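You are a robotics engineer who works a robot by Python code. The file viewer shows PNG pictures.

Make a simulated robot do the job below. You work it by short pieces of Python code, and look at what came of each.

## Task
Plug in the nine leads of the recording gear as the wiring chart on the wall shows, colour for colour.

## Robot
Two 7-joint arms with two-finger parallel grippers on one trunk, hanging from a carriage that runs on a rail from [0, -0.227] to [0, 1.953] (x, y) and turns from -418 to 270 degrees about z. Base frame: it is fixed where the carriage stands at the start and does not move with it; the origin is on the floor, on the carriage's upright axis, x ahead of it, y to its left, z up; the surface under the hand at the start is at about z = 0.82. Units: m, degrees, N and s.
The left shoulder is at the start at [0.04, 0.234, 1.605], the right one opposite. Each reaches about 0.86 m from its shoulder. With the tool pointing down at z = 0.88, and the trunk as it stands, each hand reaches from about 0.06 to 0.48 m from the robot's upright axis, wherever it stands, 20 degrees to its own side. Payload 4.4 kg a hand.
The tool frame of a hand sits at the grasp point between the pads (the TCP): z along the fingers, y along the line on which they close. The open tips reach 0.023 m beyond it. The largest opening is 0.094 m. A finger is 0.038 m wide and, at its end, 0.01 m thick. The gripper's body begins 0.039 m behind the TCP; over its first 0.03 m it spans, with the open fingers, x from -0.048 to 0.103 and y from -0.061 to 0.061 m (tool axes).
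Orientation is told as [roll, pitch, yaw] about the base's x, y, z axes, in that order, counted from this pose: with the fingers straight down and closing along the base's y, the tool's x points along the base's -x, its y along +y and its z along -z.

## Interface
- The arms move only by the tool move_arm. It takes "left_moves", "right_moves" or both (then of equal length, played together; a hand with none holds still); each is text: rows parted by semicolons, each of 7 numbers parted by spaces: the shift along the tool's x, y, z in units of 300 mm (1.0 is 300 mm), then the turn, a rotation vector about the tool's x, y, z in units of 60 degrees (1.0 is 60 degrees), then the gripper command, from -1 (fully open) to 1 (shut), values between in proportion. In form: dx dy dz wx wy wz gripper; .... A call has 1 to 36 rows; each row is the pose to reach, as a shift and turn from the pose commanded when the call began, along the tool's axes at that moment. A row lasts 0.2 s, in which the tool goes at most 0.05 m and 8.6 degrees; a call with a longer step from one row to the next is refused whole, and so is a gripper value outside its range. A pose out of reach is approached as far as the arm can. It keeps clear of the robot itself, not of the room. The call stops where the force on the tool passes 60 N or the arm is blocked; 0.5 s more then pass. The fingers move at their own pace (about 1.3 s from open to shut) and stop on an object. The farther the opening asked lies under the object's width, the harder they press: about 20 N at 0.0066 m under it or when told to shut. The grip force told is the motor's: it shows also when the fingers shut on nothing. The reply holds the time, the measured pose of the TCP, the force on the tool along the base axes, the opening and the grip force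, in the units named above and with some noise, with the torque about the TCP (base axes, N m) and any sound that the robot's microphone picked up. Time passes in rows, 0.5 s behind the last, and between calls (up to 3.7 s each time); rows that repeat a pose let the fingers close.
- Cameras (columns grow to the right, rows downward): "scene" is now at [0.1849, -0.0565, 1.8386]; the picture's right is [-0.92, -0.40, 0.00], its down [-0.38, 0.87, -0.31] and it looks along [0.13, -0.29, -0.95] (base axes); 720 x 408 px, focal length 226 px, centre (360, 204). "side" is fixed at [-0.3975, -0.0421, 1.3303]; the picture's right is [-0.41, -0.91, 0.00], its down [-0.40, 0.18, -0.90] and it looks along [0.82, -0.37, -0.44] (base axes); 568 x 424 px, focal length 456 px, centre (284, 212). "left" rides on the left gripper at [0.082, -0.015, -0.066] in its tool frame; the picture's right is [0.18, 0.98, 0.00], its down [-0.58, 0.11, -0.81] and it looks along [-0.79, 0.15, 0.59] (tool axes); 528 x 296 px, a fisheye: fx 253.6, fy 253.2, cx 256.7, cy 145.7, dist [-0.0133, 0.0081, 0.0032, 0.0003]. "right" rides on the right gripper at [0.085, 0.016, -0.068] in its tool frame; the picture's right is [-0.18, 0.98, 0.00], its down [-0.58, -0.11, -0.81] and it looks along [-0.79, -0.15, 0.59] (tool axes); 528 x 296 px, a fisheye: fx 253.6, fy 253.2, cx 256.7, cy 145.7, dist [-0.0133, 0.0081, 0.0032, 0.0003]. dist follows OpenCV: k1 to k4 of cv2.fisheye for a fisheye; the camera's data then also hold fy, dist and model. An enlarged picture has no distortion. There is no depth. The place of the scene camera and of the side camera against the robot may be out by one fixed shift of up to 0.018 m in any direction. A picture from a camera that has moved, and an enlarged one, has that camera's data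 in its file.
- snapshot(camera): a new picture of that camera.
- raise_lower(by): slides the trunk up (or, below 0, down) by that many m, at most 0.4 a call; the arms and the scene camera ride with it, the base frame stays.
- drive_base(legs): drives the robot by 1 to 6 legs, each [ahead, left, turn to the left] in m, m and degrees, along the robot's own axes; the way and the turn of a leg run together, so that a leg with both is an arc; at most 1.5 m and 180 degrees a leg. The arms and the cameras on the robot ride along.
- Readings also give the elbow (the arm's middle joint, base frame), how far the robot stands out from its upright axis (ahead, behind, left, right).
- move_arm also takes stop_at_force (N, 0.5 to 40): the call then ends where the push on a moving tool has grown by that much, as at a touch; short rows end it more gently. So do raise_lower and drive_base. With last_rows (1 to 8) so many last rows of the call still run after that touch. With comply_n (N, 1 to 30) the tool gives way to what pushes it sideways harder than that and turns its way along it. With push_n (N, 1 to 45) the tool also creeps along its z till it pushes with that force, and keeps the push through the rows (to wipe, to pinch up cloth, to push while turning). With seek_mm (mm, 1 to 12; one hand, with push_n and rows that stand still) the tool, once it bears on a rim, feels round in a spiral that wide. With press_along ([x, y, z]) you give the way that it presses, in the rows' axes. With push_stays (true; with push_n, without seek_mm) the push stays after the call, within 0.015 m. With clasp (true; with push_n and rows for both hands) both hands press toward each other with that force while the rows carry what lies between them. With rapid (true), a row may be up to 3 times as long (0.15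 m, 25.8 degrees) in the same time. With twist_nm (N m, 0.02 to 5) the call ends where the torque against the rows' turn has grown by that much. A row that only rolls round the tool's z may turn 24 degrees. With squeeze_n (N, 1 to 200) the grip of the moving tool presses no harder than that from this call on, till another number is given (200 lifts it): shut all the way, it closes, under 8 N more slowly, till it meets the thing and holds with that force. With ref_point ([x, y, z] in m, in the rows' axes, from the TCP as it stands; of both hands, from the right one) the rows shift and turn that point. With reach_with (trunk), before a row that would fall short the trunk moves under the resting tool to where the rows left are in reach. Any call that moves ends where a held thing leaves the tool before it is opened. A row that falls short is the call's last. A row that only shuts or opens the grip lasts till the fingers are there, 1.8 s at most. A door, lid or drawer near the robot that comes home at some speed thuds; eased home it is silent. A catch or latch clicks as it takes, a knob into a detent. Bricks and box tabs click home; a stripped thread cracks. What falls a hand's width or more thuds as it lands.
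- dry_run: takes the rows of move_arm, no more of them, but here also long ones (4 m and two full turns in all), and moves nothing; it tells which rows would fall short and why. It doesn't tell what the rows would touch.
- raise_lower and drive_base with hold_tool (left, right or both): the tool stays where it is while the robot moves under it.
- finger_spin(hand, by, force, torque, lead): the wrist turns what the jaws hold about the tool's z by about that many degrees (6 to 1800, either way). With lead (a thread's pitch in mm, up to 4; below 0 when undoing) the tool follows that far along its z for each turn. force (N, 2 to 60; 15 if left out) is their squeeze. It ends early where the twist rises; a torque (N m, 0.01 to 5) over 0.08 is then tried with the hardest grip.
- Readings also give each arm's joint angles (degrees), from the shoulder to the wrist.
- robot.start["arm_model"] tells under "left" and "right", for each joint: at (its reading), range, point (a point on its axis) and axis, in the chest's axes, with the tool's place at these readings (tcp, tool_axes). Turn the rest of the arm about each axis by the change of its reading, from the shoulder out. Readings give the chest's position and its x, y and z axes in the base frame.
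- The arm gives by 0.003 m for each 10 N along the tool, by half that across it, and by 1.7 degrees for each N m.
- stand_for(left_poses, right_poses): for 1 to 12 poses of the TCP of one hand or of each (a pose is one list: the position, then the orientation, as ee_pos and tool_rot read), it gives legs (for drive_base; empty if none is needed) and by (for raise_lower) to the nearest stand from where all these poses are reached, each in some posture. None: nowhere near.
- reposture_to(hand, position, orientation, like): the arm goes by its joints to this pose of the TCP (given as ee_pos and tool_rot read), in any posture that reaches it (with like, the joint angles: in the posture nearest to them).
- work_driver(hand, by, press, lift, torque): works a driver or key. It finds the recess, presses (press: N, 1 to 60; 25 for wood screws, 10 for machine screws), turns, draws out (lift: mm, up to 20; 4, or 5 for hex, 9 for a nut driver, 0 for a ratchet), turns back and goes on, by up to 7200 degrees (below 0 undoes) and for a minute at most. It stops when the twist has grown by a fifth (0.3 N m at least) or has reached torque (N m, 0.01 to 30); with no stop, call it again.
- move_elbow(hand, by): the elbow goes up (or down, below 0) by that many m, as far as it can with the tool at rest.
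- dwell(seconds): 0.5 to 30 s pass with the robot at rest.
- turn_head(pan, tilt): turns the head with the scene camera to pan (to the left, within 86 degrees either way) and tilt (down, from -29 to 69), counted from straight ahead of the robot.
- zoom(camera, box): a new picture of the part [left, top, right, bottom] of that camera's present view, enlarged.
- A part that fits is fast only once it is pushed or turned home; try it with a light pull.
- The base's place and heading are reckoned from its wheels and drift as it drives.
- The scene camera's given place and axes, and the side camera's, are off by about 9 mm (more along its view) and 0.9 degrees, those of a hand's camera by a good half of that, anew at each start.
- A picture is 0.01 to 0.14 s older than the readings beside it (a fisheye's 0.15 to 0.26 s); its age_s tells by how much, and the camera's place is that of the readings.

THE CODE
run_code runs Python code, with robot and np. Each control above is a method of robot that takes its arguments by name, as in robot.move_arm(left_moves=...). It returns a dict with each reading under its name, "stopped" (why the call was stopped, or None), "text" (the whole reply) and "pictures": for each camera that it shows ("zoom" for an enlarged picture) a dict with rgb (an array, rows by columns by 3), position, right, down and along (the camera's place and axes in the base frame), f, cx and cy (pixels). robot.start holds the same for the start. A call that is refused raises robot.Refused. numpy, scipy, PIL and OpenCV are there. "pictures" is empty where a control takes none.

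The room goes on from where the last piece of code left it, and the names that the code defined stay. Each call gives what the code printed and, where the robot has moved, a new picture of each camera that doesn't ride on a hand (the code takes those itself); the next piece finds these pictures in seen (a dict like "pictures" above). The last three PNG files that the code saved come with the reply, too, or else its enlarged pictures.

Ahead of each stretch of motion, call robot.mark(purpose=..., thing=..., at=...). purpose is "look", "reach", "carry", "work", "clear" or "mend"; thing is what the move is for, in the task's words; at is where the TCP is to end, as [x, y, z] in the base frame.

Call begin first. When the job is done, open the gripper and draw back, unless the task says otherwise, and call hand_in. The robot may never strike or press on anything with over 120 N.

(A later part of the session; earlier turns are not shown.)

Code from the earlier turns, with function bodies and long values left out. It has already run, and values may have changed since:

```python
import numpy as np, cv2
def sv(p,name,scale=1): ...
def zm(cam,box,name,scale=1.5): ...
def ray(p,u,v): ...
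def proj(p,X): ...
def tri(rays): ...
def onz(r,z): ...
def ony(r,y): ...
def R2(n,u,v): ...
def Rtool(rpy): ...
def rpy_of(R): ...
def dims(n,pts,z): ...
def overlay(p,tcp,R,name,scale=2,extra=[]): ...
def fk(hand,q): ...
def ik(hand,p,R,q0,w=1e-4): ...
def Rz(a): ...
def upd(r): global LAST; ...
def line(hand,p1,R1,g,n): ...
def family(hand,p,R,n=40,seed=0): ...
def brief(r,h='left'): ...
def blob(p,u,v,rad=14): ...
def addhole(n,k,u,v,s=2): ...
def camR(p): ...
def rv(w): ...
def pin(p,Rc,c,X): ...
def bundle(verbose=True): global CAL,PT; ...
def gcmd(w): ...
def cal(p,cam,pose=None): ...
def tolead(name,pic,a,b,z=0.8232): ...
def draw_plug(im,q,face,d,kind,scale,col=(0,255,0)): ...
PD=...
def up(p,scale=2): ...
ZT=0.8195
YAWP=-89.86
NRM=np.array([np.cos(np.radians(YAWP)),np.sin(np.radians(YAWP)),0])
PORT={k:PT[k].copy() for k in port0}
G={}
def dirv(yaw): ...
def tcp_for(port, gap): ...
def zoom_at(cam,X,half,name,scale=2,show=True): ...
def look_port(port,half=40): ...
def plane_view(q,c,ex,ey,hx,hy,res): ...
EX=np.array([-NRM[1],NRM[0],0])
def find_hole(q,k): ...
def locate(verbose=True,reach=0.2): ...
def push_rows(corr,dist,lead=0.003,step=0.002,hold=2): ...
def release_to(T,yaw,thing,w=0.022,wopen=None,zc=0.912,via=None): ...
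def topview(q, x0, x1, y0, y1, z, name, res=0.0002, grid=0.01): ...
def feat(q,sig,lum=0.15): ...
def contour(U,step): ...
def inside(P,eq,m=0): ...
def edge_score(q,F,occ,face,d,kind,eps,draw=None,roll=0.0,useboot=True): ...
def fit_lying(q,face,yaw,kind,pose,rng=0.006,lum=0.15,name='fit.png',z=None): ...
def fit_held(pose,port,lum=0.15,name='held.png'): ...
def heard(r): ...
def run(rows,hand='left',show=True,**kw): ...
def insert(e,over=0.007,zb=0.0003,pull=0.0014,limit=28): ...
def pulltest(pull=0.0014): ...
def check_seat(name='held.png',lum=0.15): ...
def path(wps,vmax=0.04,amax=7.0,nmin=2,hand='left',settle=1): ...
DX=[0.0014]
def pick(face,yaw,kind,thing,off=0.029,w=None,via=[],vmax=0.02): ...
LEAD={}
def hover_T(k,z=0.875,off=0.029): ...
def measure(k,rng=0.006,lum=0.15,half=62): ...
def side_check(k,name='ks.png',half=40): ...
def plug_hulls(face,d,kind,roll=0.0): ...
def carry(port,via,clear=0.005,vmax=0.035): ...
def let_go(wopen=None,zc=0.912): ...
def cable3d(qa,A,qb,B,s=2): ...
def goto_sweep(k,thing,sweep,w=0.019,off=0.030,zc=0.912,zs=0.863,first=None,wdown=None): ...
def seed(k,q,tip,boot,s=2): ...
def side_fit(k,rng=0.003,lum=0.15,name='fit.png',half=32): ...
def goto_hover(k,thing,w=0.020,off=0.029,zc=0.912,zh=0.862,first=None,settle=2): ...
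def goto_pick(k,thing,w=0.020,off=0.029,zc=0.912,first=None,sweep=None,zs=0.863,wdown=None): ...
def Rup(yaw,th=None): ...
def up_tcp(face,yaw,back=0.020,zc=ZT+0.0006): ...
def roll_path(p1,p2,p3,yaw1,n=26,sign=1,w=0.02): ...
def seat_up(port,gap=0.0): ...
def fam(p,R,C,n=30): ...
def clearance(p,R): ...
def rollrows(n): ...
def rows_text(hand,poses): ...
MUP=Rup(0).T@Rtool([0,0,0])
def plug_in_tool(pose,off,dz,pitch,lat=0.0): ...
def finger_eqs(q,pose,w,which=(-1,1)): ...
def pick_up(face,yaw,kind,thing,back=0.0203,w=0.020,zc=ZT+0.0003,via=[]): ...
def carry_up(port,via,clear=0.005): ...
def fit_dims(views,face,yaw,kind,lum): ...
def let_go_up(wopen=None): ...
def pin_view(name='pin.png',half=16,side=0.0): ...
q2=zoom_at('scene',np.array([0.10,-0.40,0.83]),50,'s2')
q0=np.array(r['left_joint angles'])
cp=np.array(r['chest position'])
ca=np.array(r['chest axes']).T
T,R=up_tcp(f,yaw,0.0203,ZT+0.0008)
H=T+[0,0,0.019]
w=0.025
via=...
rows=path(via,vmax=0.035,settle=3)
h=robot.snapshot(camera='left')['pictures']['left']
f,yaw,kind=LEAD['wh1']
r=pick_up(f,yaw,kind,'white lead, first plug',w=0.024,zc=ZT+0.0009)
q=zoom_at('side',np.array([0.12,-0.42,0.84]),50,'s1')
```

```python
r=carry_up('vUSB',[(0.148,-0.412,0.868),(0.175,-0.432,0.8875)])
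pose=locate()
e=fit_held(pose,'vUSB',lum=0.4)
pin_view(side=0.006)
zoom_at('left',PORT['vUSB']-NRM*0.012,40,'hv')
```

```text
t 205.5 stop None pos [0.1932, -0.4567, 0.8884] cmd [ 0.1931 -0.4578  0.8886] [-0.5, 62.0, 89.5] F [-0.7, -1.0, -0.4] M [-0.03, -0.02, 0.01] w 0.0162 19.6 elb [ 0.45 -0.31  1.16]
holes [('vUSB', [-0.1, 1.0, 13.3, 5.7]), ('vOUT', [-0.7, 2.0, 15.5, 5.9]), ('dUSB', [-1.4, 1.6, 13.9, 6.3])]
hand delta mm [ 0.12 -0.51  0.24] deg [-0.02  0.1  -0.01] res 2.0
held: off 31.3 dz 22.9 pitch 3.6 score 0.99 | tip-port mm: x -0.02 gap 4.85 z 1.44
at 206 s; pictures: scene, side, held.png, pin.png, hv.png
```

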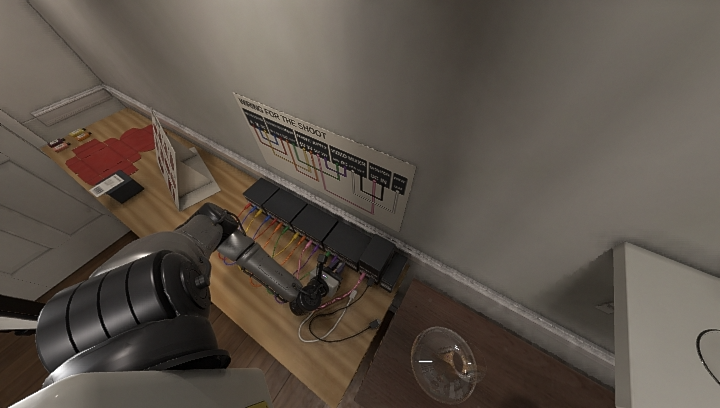

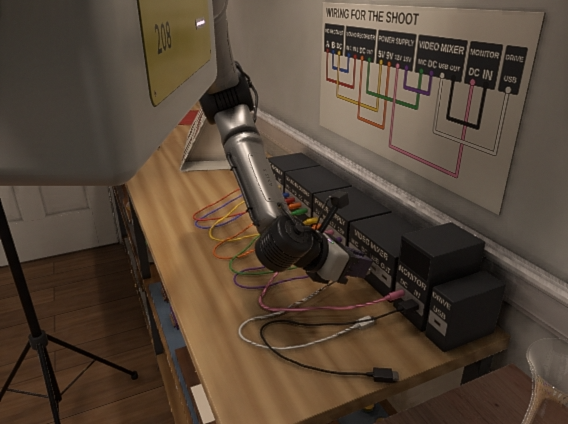

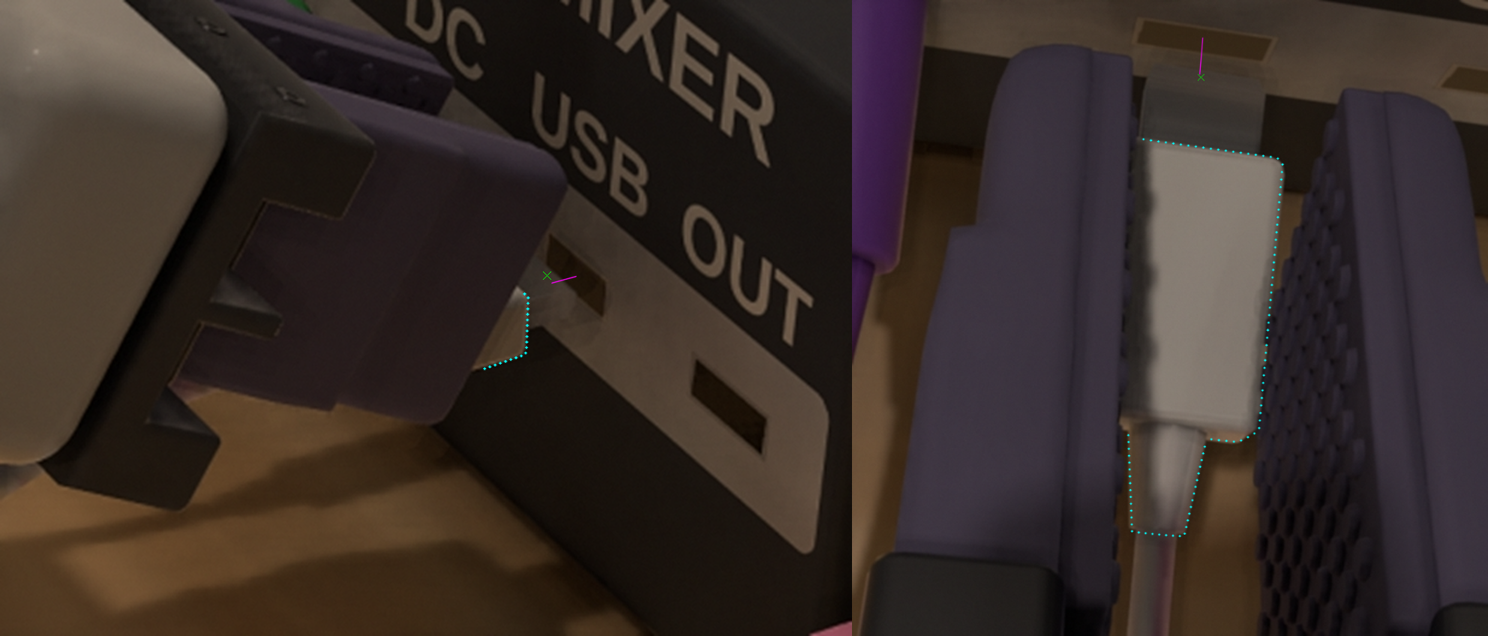

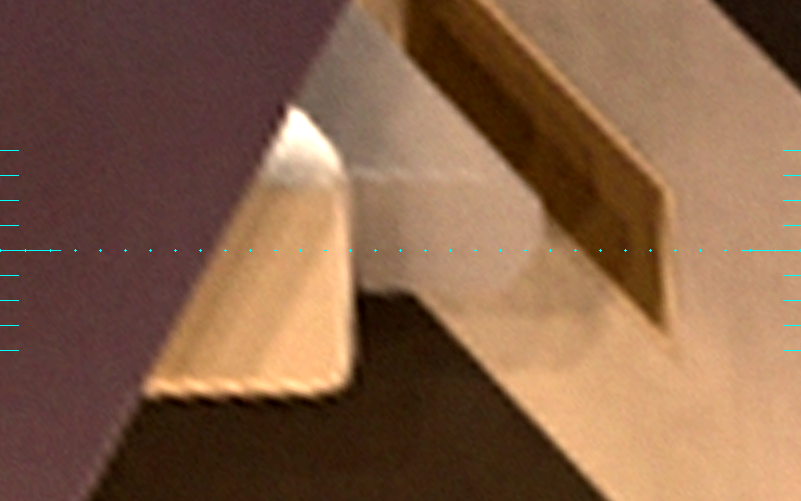

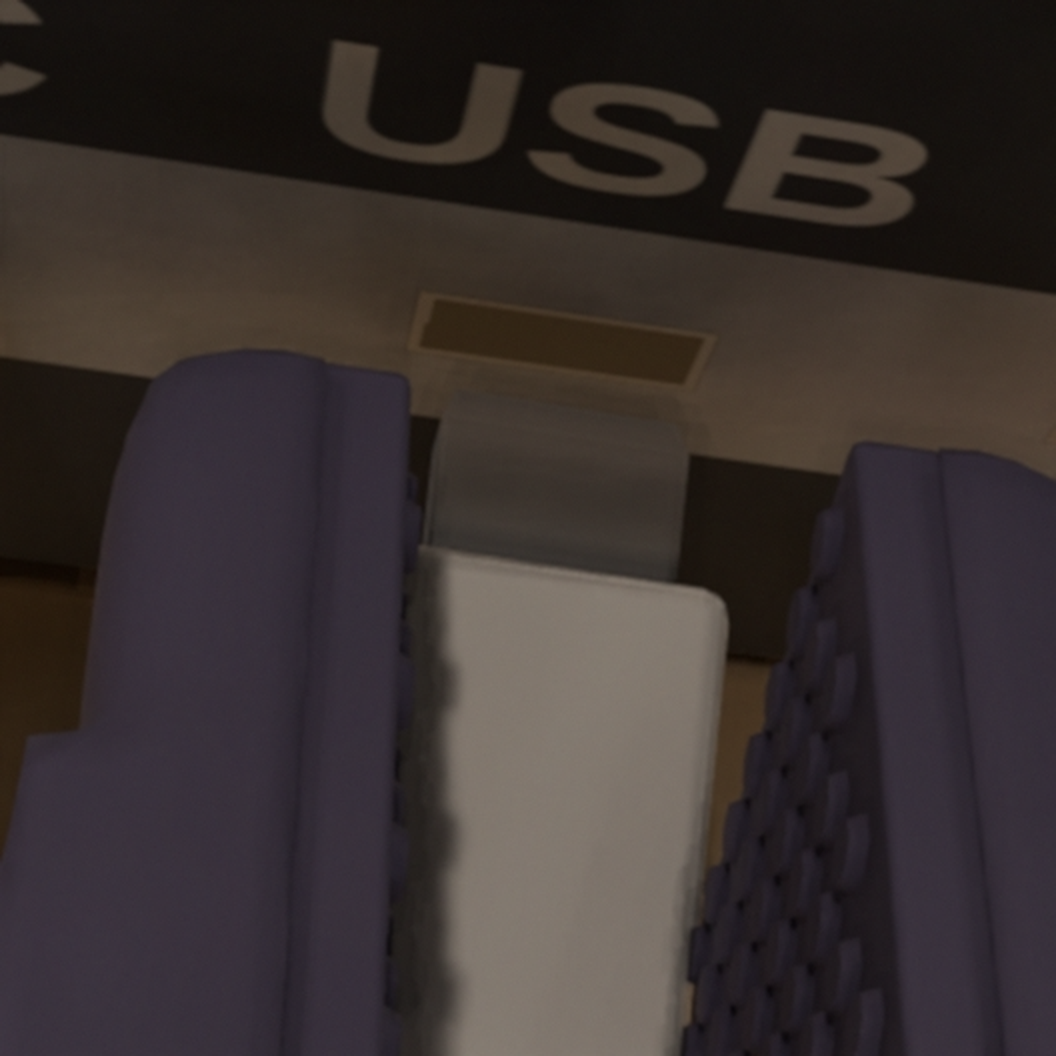

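```python
e[2]=0.0007
r=insert(e,over=0.008,pull=0.0022,zb=0)
zoom_at('left',PORT['vUSB']-NRM*0.012,40,'hv')
q=zoom_at('side',np.array([0.04,-0.36,0.83]),100,'s1')
q2=zoom_at('scene',np.array([0.06,-0.36,0.83]),56,'s2')
```

```text
t 208.8 stop None pos [0.1925, -0.47, 0.8874] cmd [ 0.1932 -0.4792  0.8879] [0.2, 61.2, 90.1] F [0.5, 12.6, 5.3] M [0.1, -0.01, 0.02] w 0.0162 20.1 elb [ 0.45 -0.31  1.16]
  >> ['heard: snap']
t 209.9 stop None pos [0.1925, -0.4697, 0.887] cmd [ 0.1931 -0.469   0.8879] [0.2, 61.8, 90.2] F [0.5, -2.8, -1.8] M [0.04, -0.03, 0.05] w 0.0162 20.1 elb [ 0.45 -0.31  1.16]
at 210 s; pictures: scene, side, hv.png, s1.png, s2.png
```

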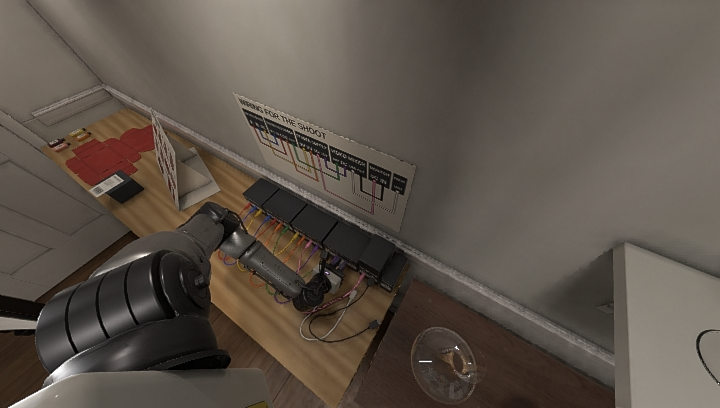

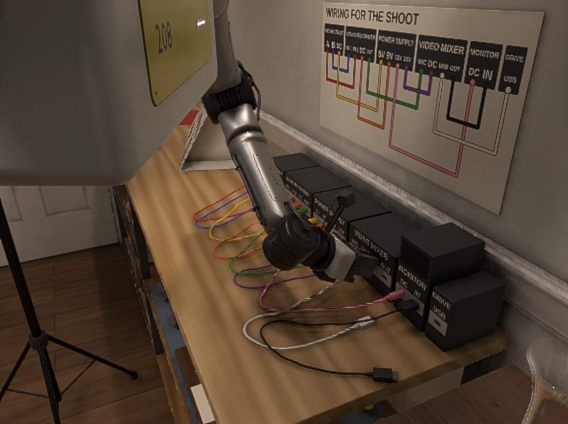

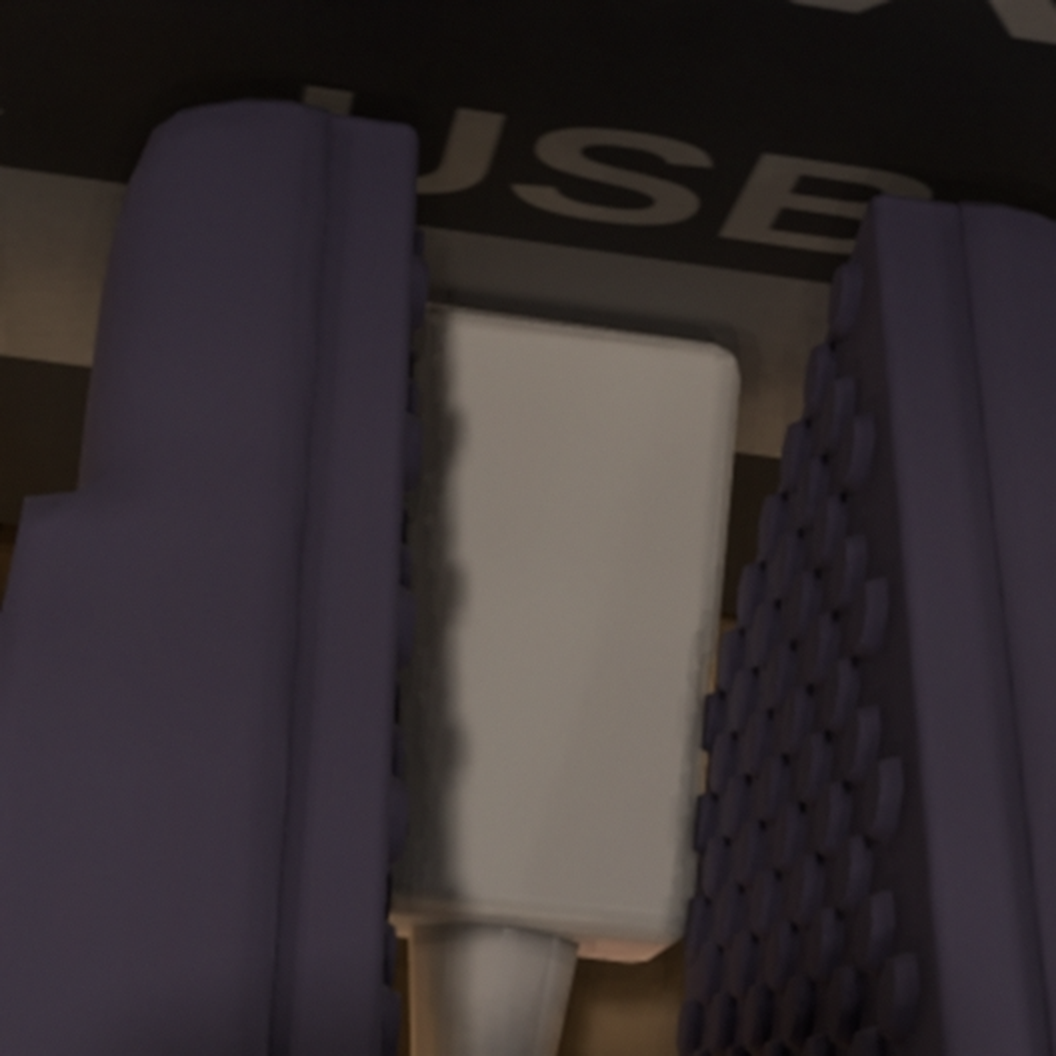

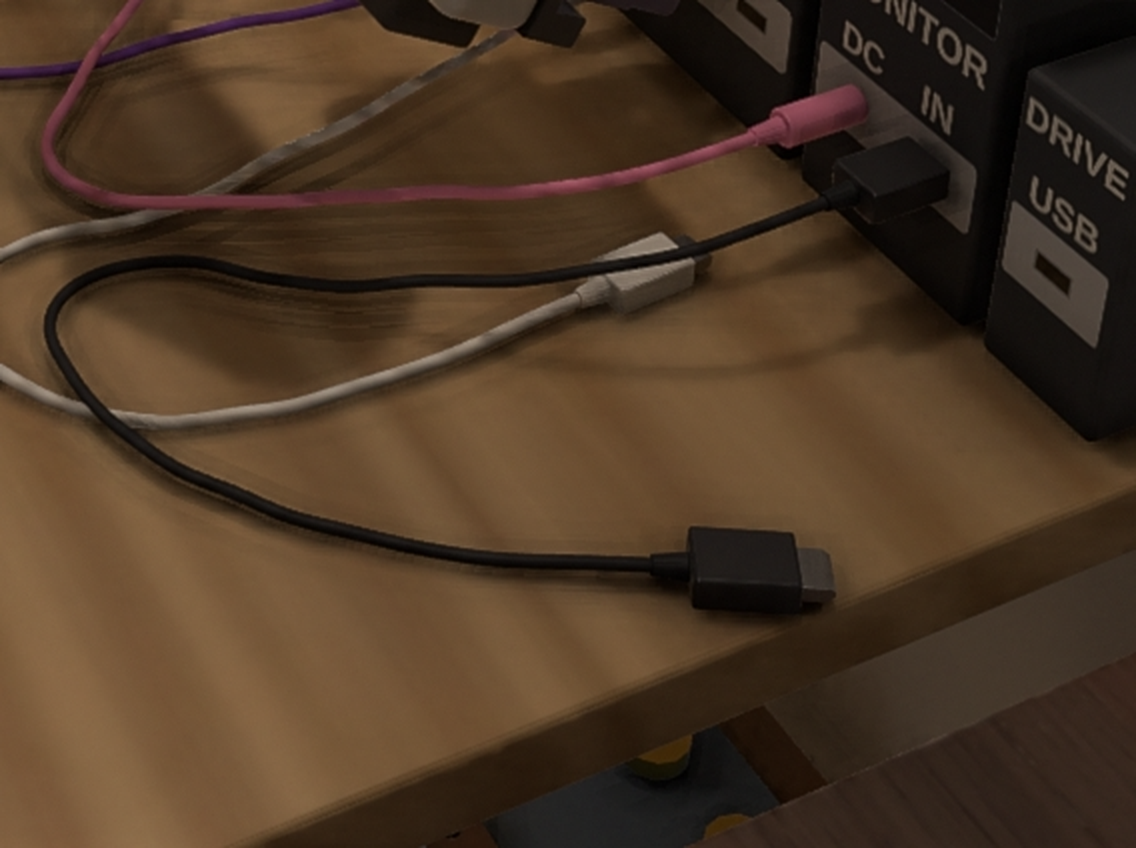

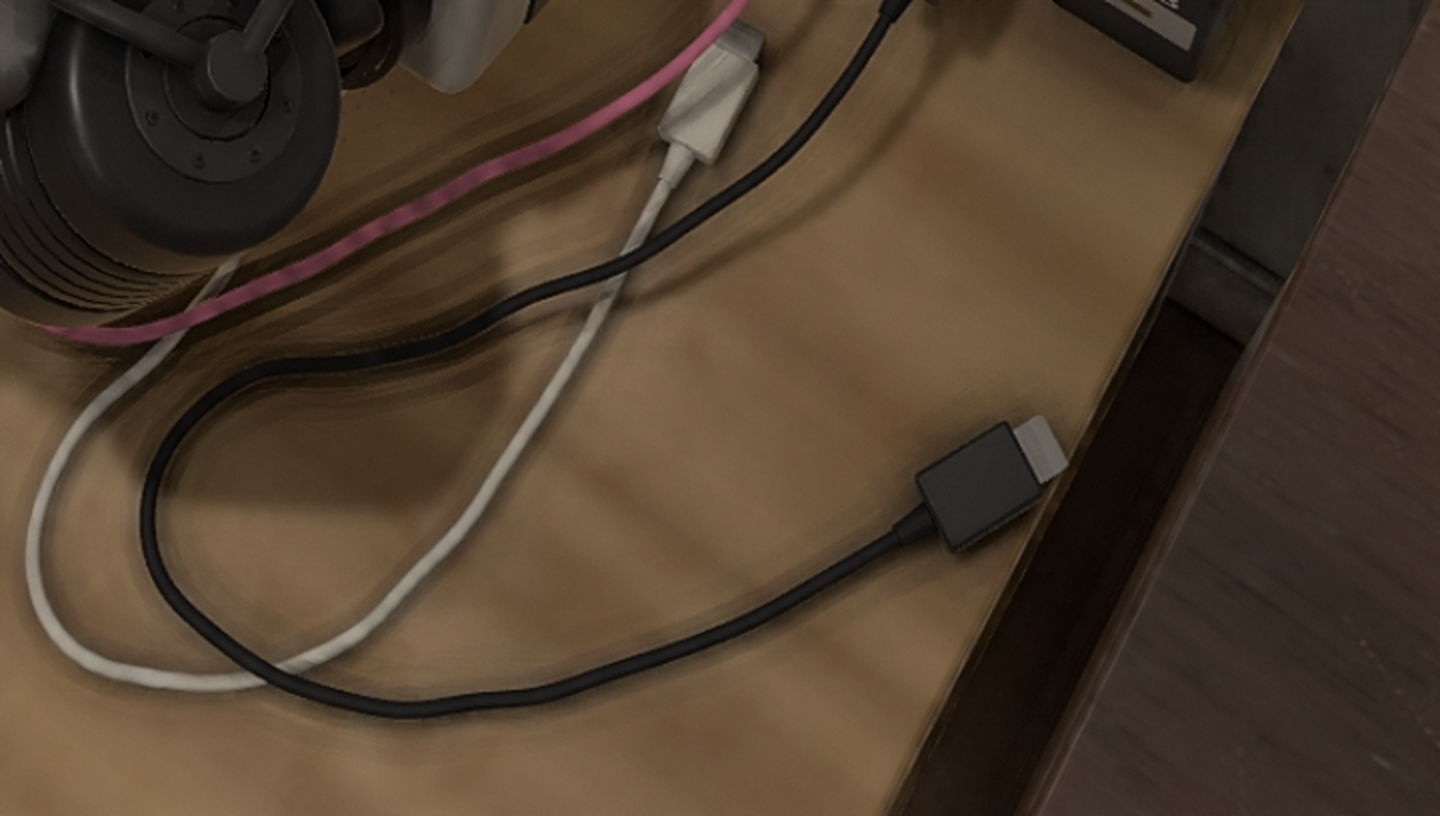

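```python
seed('bk2',q,(833,577),(652,565))
f,yaw,kind=LEAD['bk2']; f[2]=0.8249; LEAD['bk2']=(f,yaw,kind)
side_fit('bk2',rng=0.003,lum=0.6)
f,yaw,kind=LEAD['bk2']; T,R=up_tcp(f,yaw,0.0203,ZT+0.0007)
qq,e_=ik('left',ca.T@(T-cp),ca.T@R,q0); print(T,np.round(qq),e_,clearance(T,R))
print('edge',[onz(ray(q,u/2,v/2),ZT).round(3) for u,v in[(270,840),(800,615),(1130,470)]])
print('wh2',onz(ray(q,712/2,250/2),0.8244),onz(ray(q,578/2,297/2),0.8244))
```

```text
bk2 len 46.9 (array([-0.0126, -0.3985,  0.8257]), np.float64(-119.97471242371743))
lying fit: face [-0.0114 -0.3985  0.8249] yaw -119.7 shift [ 1.2 -0.   0.3] score 0.473
[ 0.0043 -0.371   0.8478] [  4.  36. -79. 100. -58. -64. -75.] 8.940393515979304e-07 [0.094 0.101 0.252 0.067]
edge [array([-0.022, -0.239,  0.82 ]), array([-0.019, -0.394,  0.82 ]), array([-0.015, -0.509,  0.82 ])]
wh2 [ 0.1068 -0.455   0.8244] [ 0.1058 -0.4059  0.8244]
at 210 s; pictures: fit.png
```

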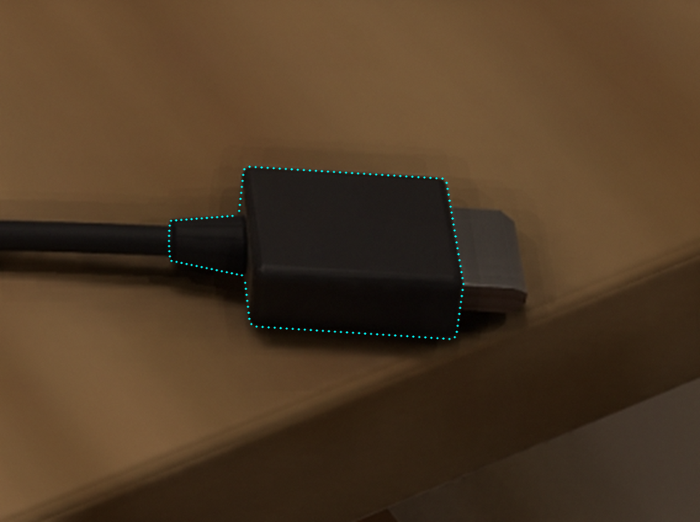

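```python
f,yaw,kind=LEAD['bk2']; T,R=up_tcp(f,yaw,0.0203,ZT+0.0007); T[0]-=DX[0]; H=T+[0,0,0.019]
via=let_go_up()
w=0.029
via+=[(np.array([0.13,-0.425,0.922]),Rup(-98),w),(np.array([0.03,-0.382,0.905]),Rup(-115),w),(H+[0.002,0,0.012],R,w),(H,R,w)]
rows=path(via,vmax=0.04,settle=3)
print(len(rows),robot.dry_run(left_moves=rows_text('left',rows))['text'][:300])
print(np.min([clearance(p,R_) for p,R_,g in rows[2:]],axis=0))
robot.mark(purpose='reach',thing='black lead, second plug',at=[float(x) for x in T])
r=run(rows)
measure('bk2',rng=0.006,lum=0.6)
h=robot.snapshot(camera='left')['pictures']['left']; sv(h,'h.png',2)
q=zoom_at('side',np.array([0.15,-0.46,0.86]),60,'s1')
```

```text
15 every row is in reach
[0.018 0.035 0.176 0.012]
t 213.8 stop None pos [0.004, -0.3698, 0.8672] cmd [ 0.0042 -0.371   0.8668] [0.0, 61.8, 60.2] F [-0.1, 0.3, -0.1] M [0.01, 0.03, 0.01] w 0.0289 0.1 elb [ 0.36 -0.3   1.09]
holes []
hand delta mm [0. 0. 0.] deg [0. 0. 0.] res None
lying fit: face [-0.0102 -0.3987  0.8249] yaw -119.3 shift [ 1.2 -0.2  0.4] score 0.438
at 214 s; pictures: scene, side, fit.png, h.png, s1.png
```

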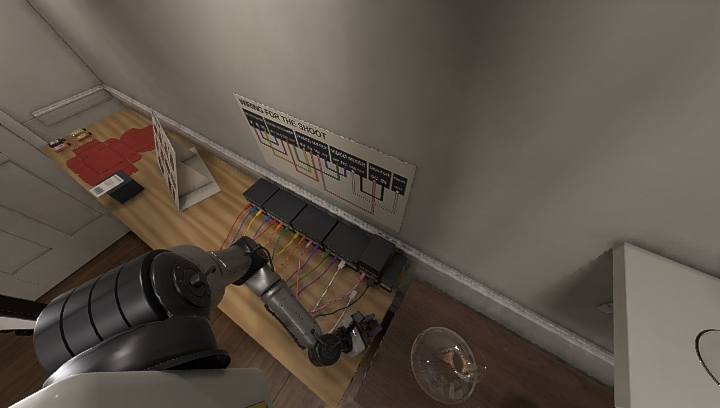

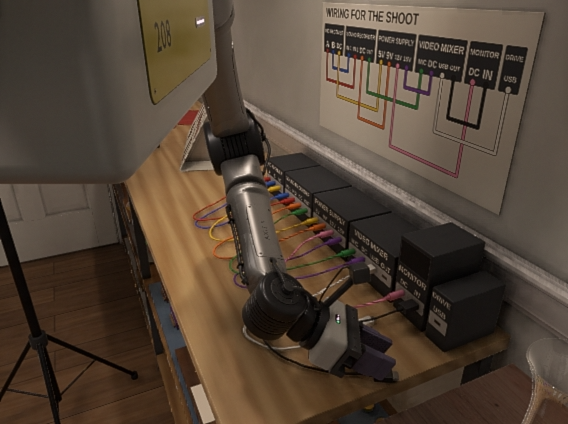

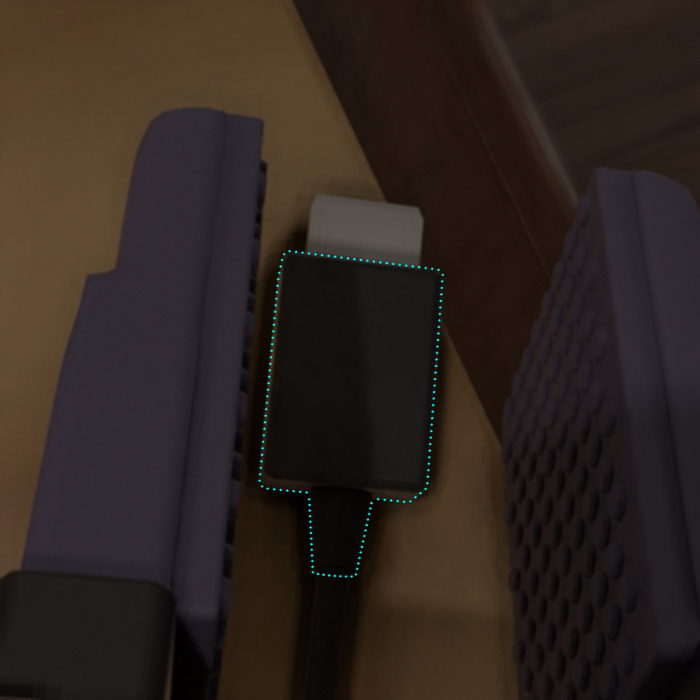

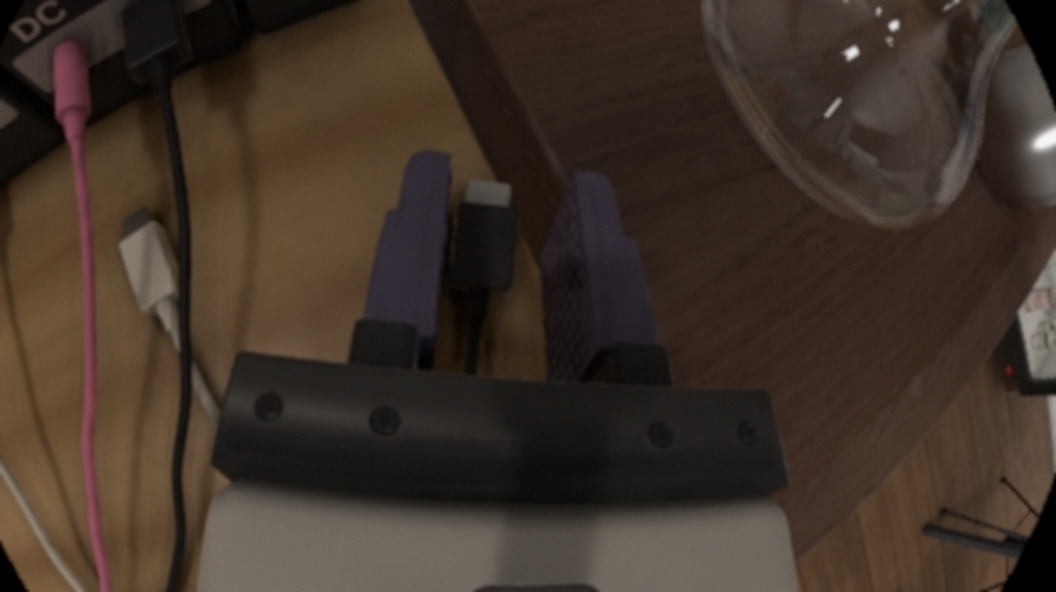

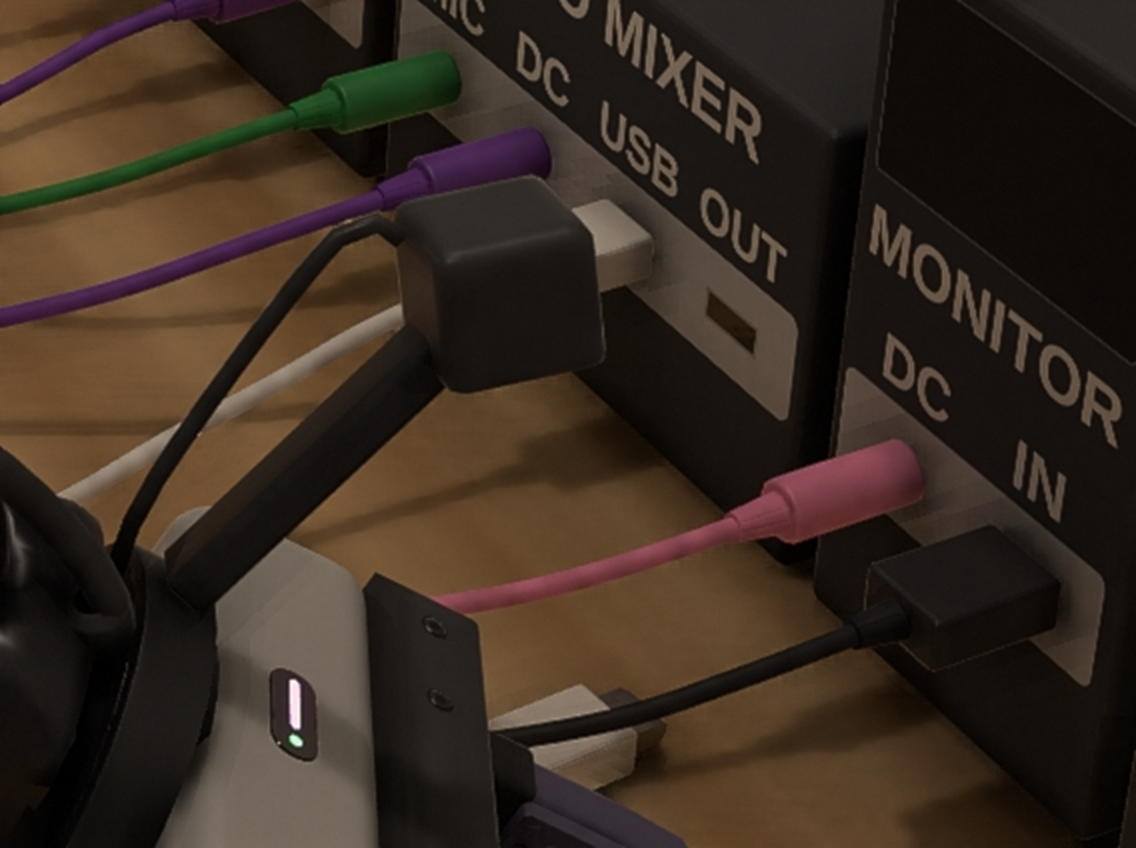

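```python
f,yaw,kind=LEAD['bk2']
r=pick_up(f,yaw,kind,'black lead, second plug',w=0.028,zc=ZT+0.0007)
assert 0.017<r['left_grip_width']<0.021
r=carry_up('vOUT',[(0.012,-0.372,0.880),(0.05,-0.392,0.912),(0.125,-0.425,0.912),(0.157,-0.447,0.892)])
pose=locate()
e=fit_held(pose,'vOUT',lum=0.6)
pin_view(side=0.007)
zoom_at('left',PORT['vOUT']-NRM*0.012,40,'hv')
```

```text
t 215.5 stop None pos [0.0048, -0.3704, 0.8482] cmd [ 0.0052 -0.3711  0.8478] [-0.1, 62.0, 60.5] F [-0.5, -0.1, 0.2] M [0.03, -0.02, 0.01] w 0.0191 19.5 elb [ 0.35 -0.29  1.08]
t 218.4 stop None pos [0.1583, -0.4581, 0.887] cmd [ 0.159  -0.458   0.8879] [0.1, 61.9, 90.0] F [-0.9, 0.5, 0.0] M [-0.02, 0.02, 0.0] w 0.0191 20.0 elb [ 0.43 -0.3   1.14]
holes [('dUSB', [0.8, 0.7, 13.5, 6.1])]
hand delta mm [-0.59  0.02  0.64] deg [-0.02  0.08 -0.02] res 0.1
held: off 32.6 dz 22.6 pitch 1.4 score 1.08 | tip-port mm: x -0.73 gap 4.08 z 1.16
at 218 s; pictures: scene, side, held.png, pin.png, hv.png
```

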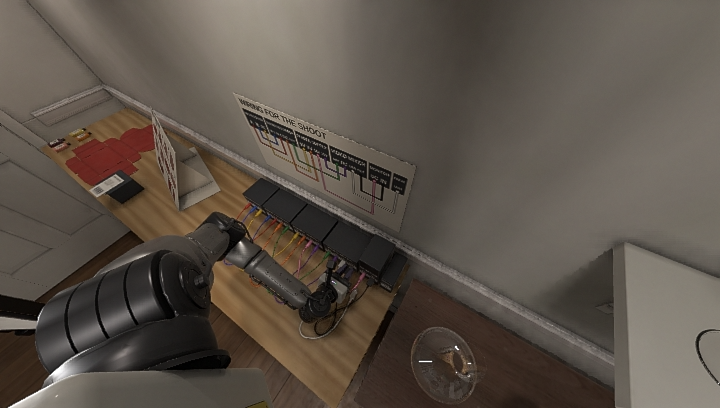

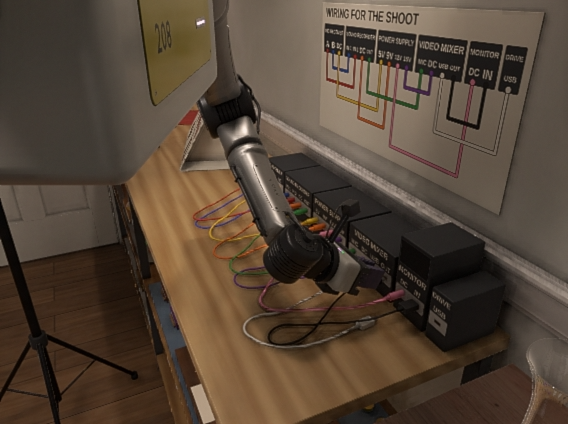

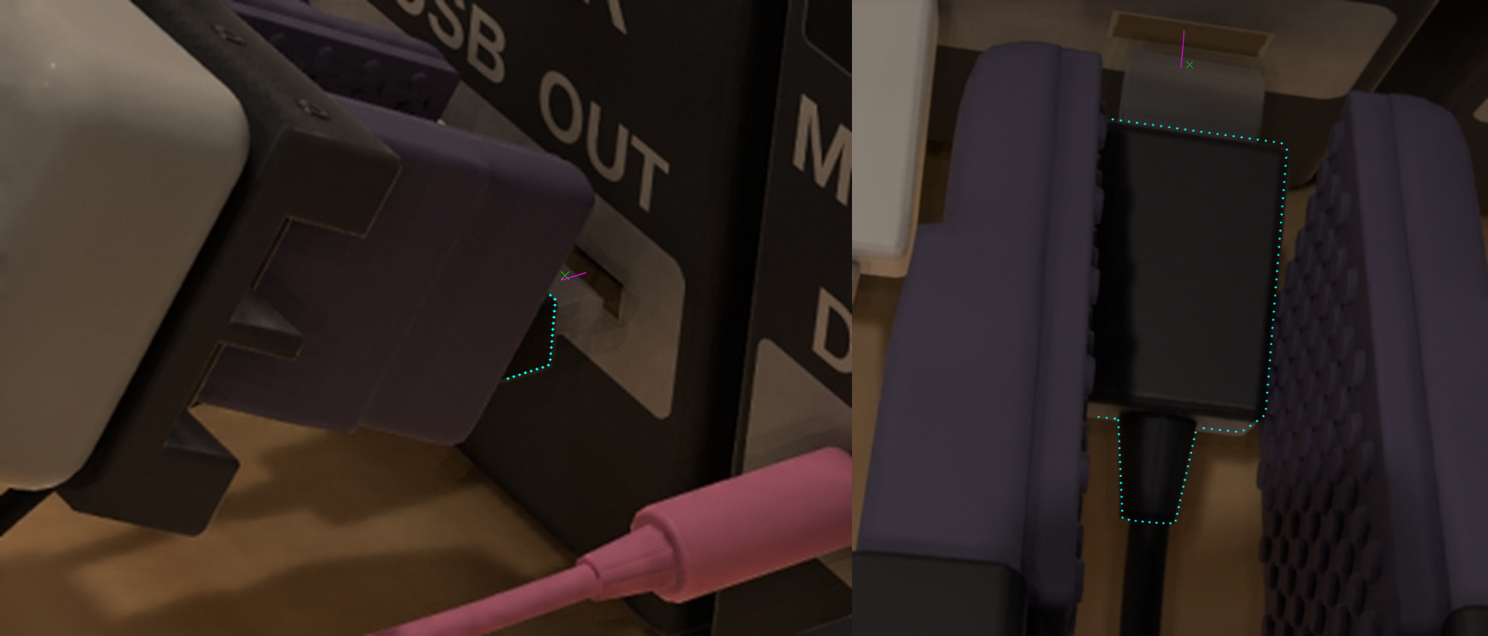

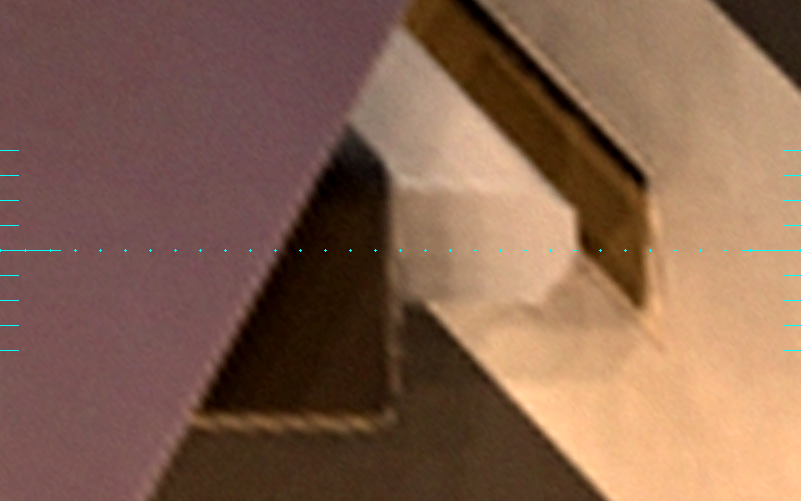

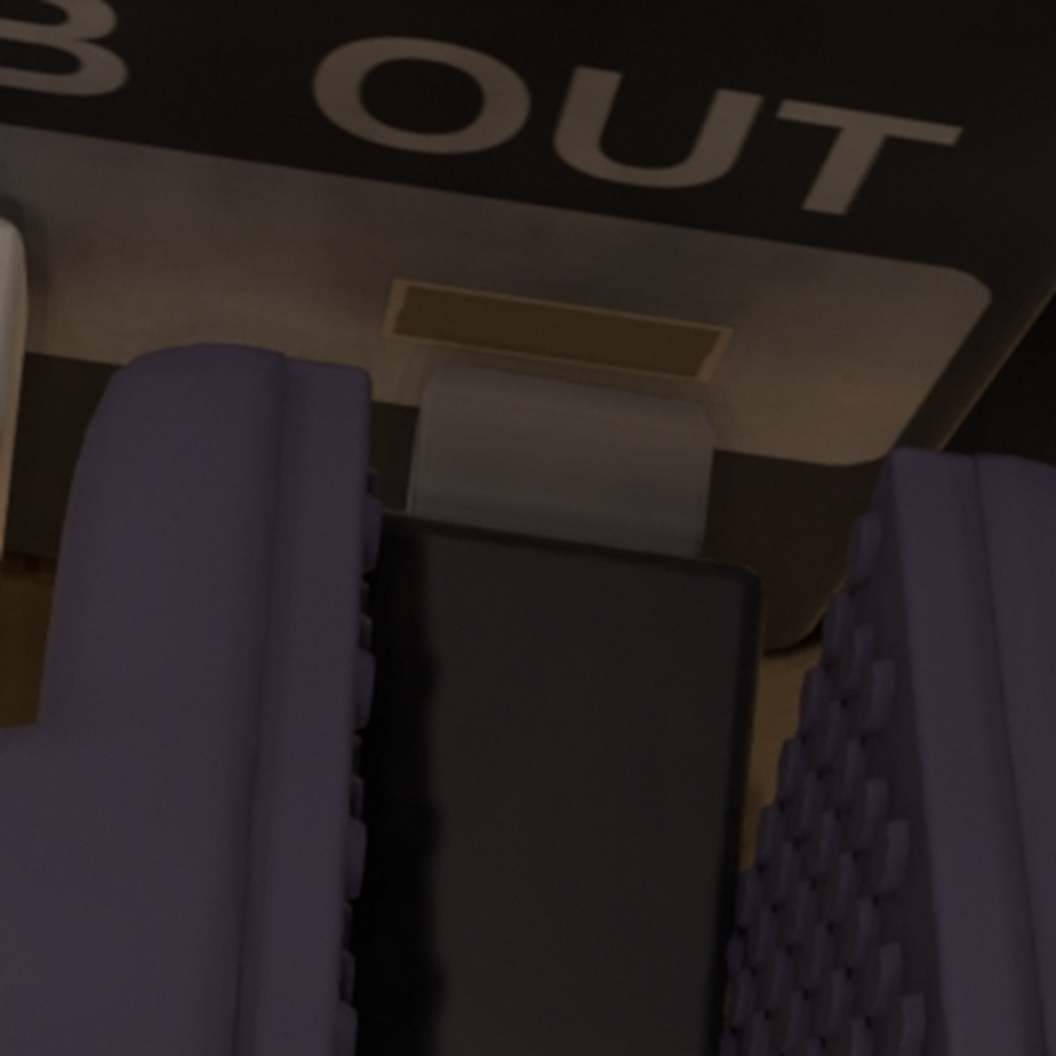

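```python
e=-0.0005*EX-NRM*0.0035+np.array([0,0,0.0001])
r=insert(e,over=0.008,pull=0.0024,zb=0)
zoom_at('left',PORT['vOUT']-NRM*0.012,40,'hv')
q=zoom_at('side',np.array([0.11,-0.38,0.83]),90,'s1')
q2=zoom_at('scene',np.array([0.10,-0.38,0.83]),50,'s2')
```

```text
t 221.0 stop None pos [0.1595, -0.47, 0.8879] cmd [ 0.1595 -0.478   0.8878] [0.1, 61.2, 89.9] F [0.4, 11.7, 2.4] M [0.16, 0.0, 0.03] w 0.0191 19.6 elb [ 0.44 -0.31  1.14]
  >> ['heard: snap']
t 222.1 stop None pos [0.1594, -0.4698, 0.8878] cmd [ 0.1595 -0.4676  0.8878] [0.1, 61.8, 89.8] F [-0.4, -3.1, -5.5] M [0.06, -0.04, -0.01] w 0.0191 20.1 elb [ 0.43 -0.31  1.14]
at 222 s; pictures: scene, side, hv.png, s1.png, s2.png
```

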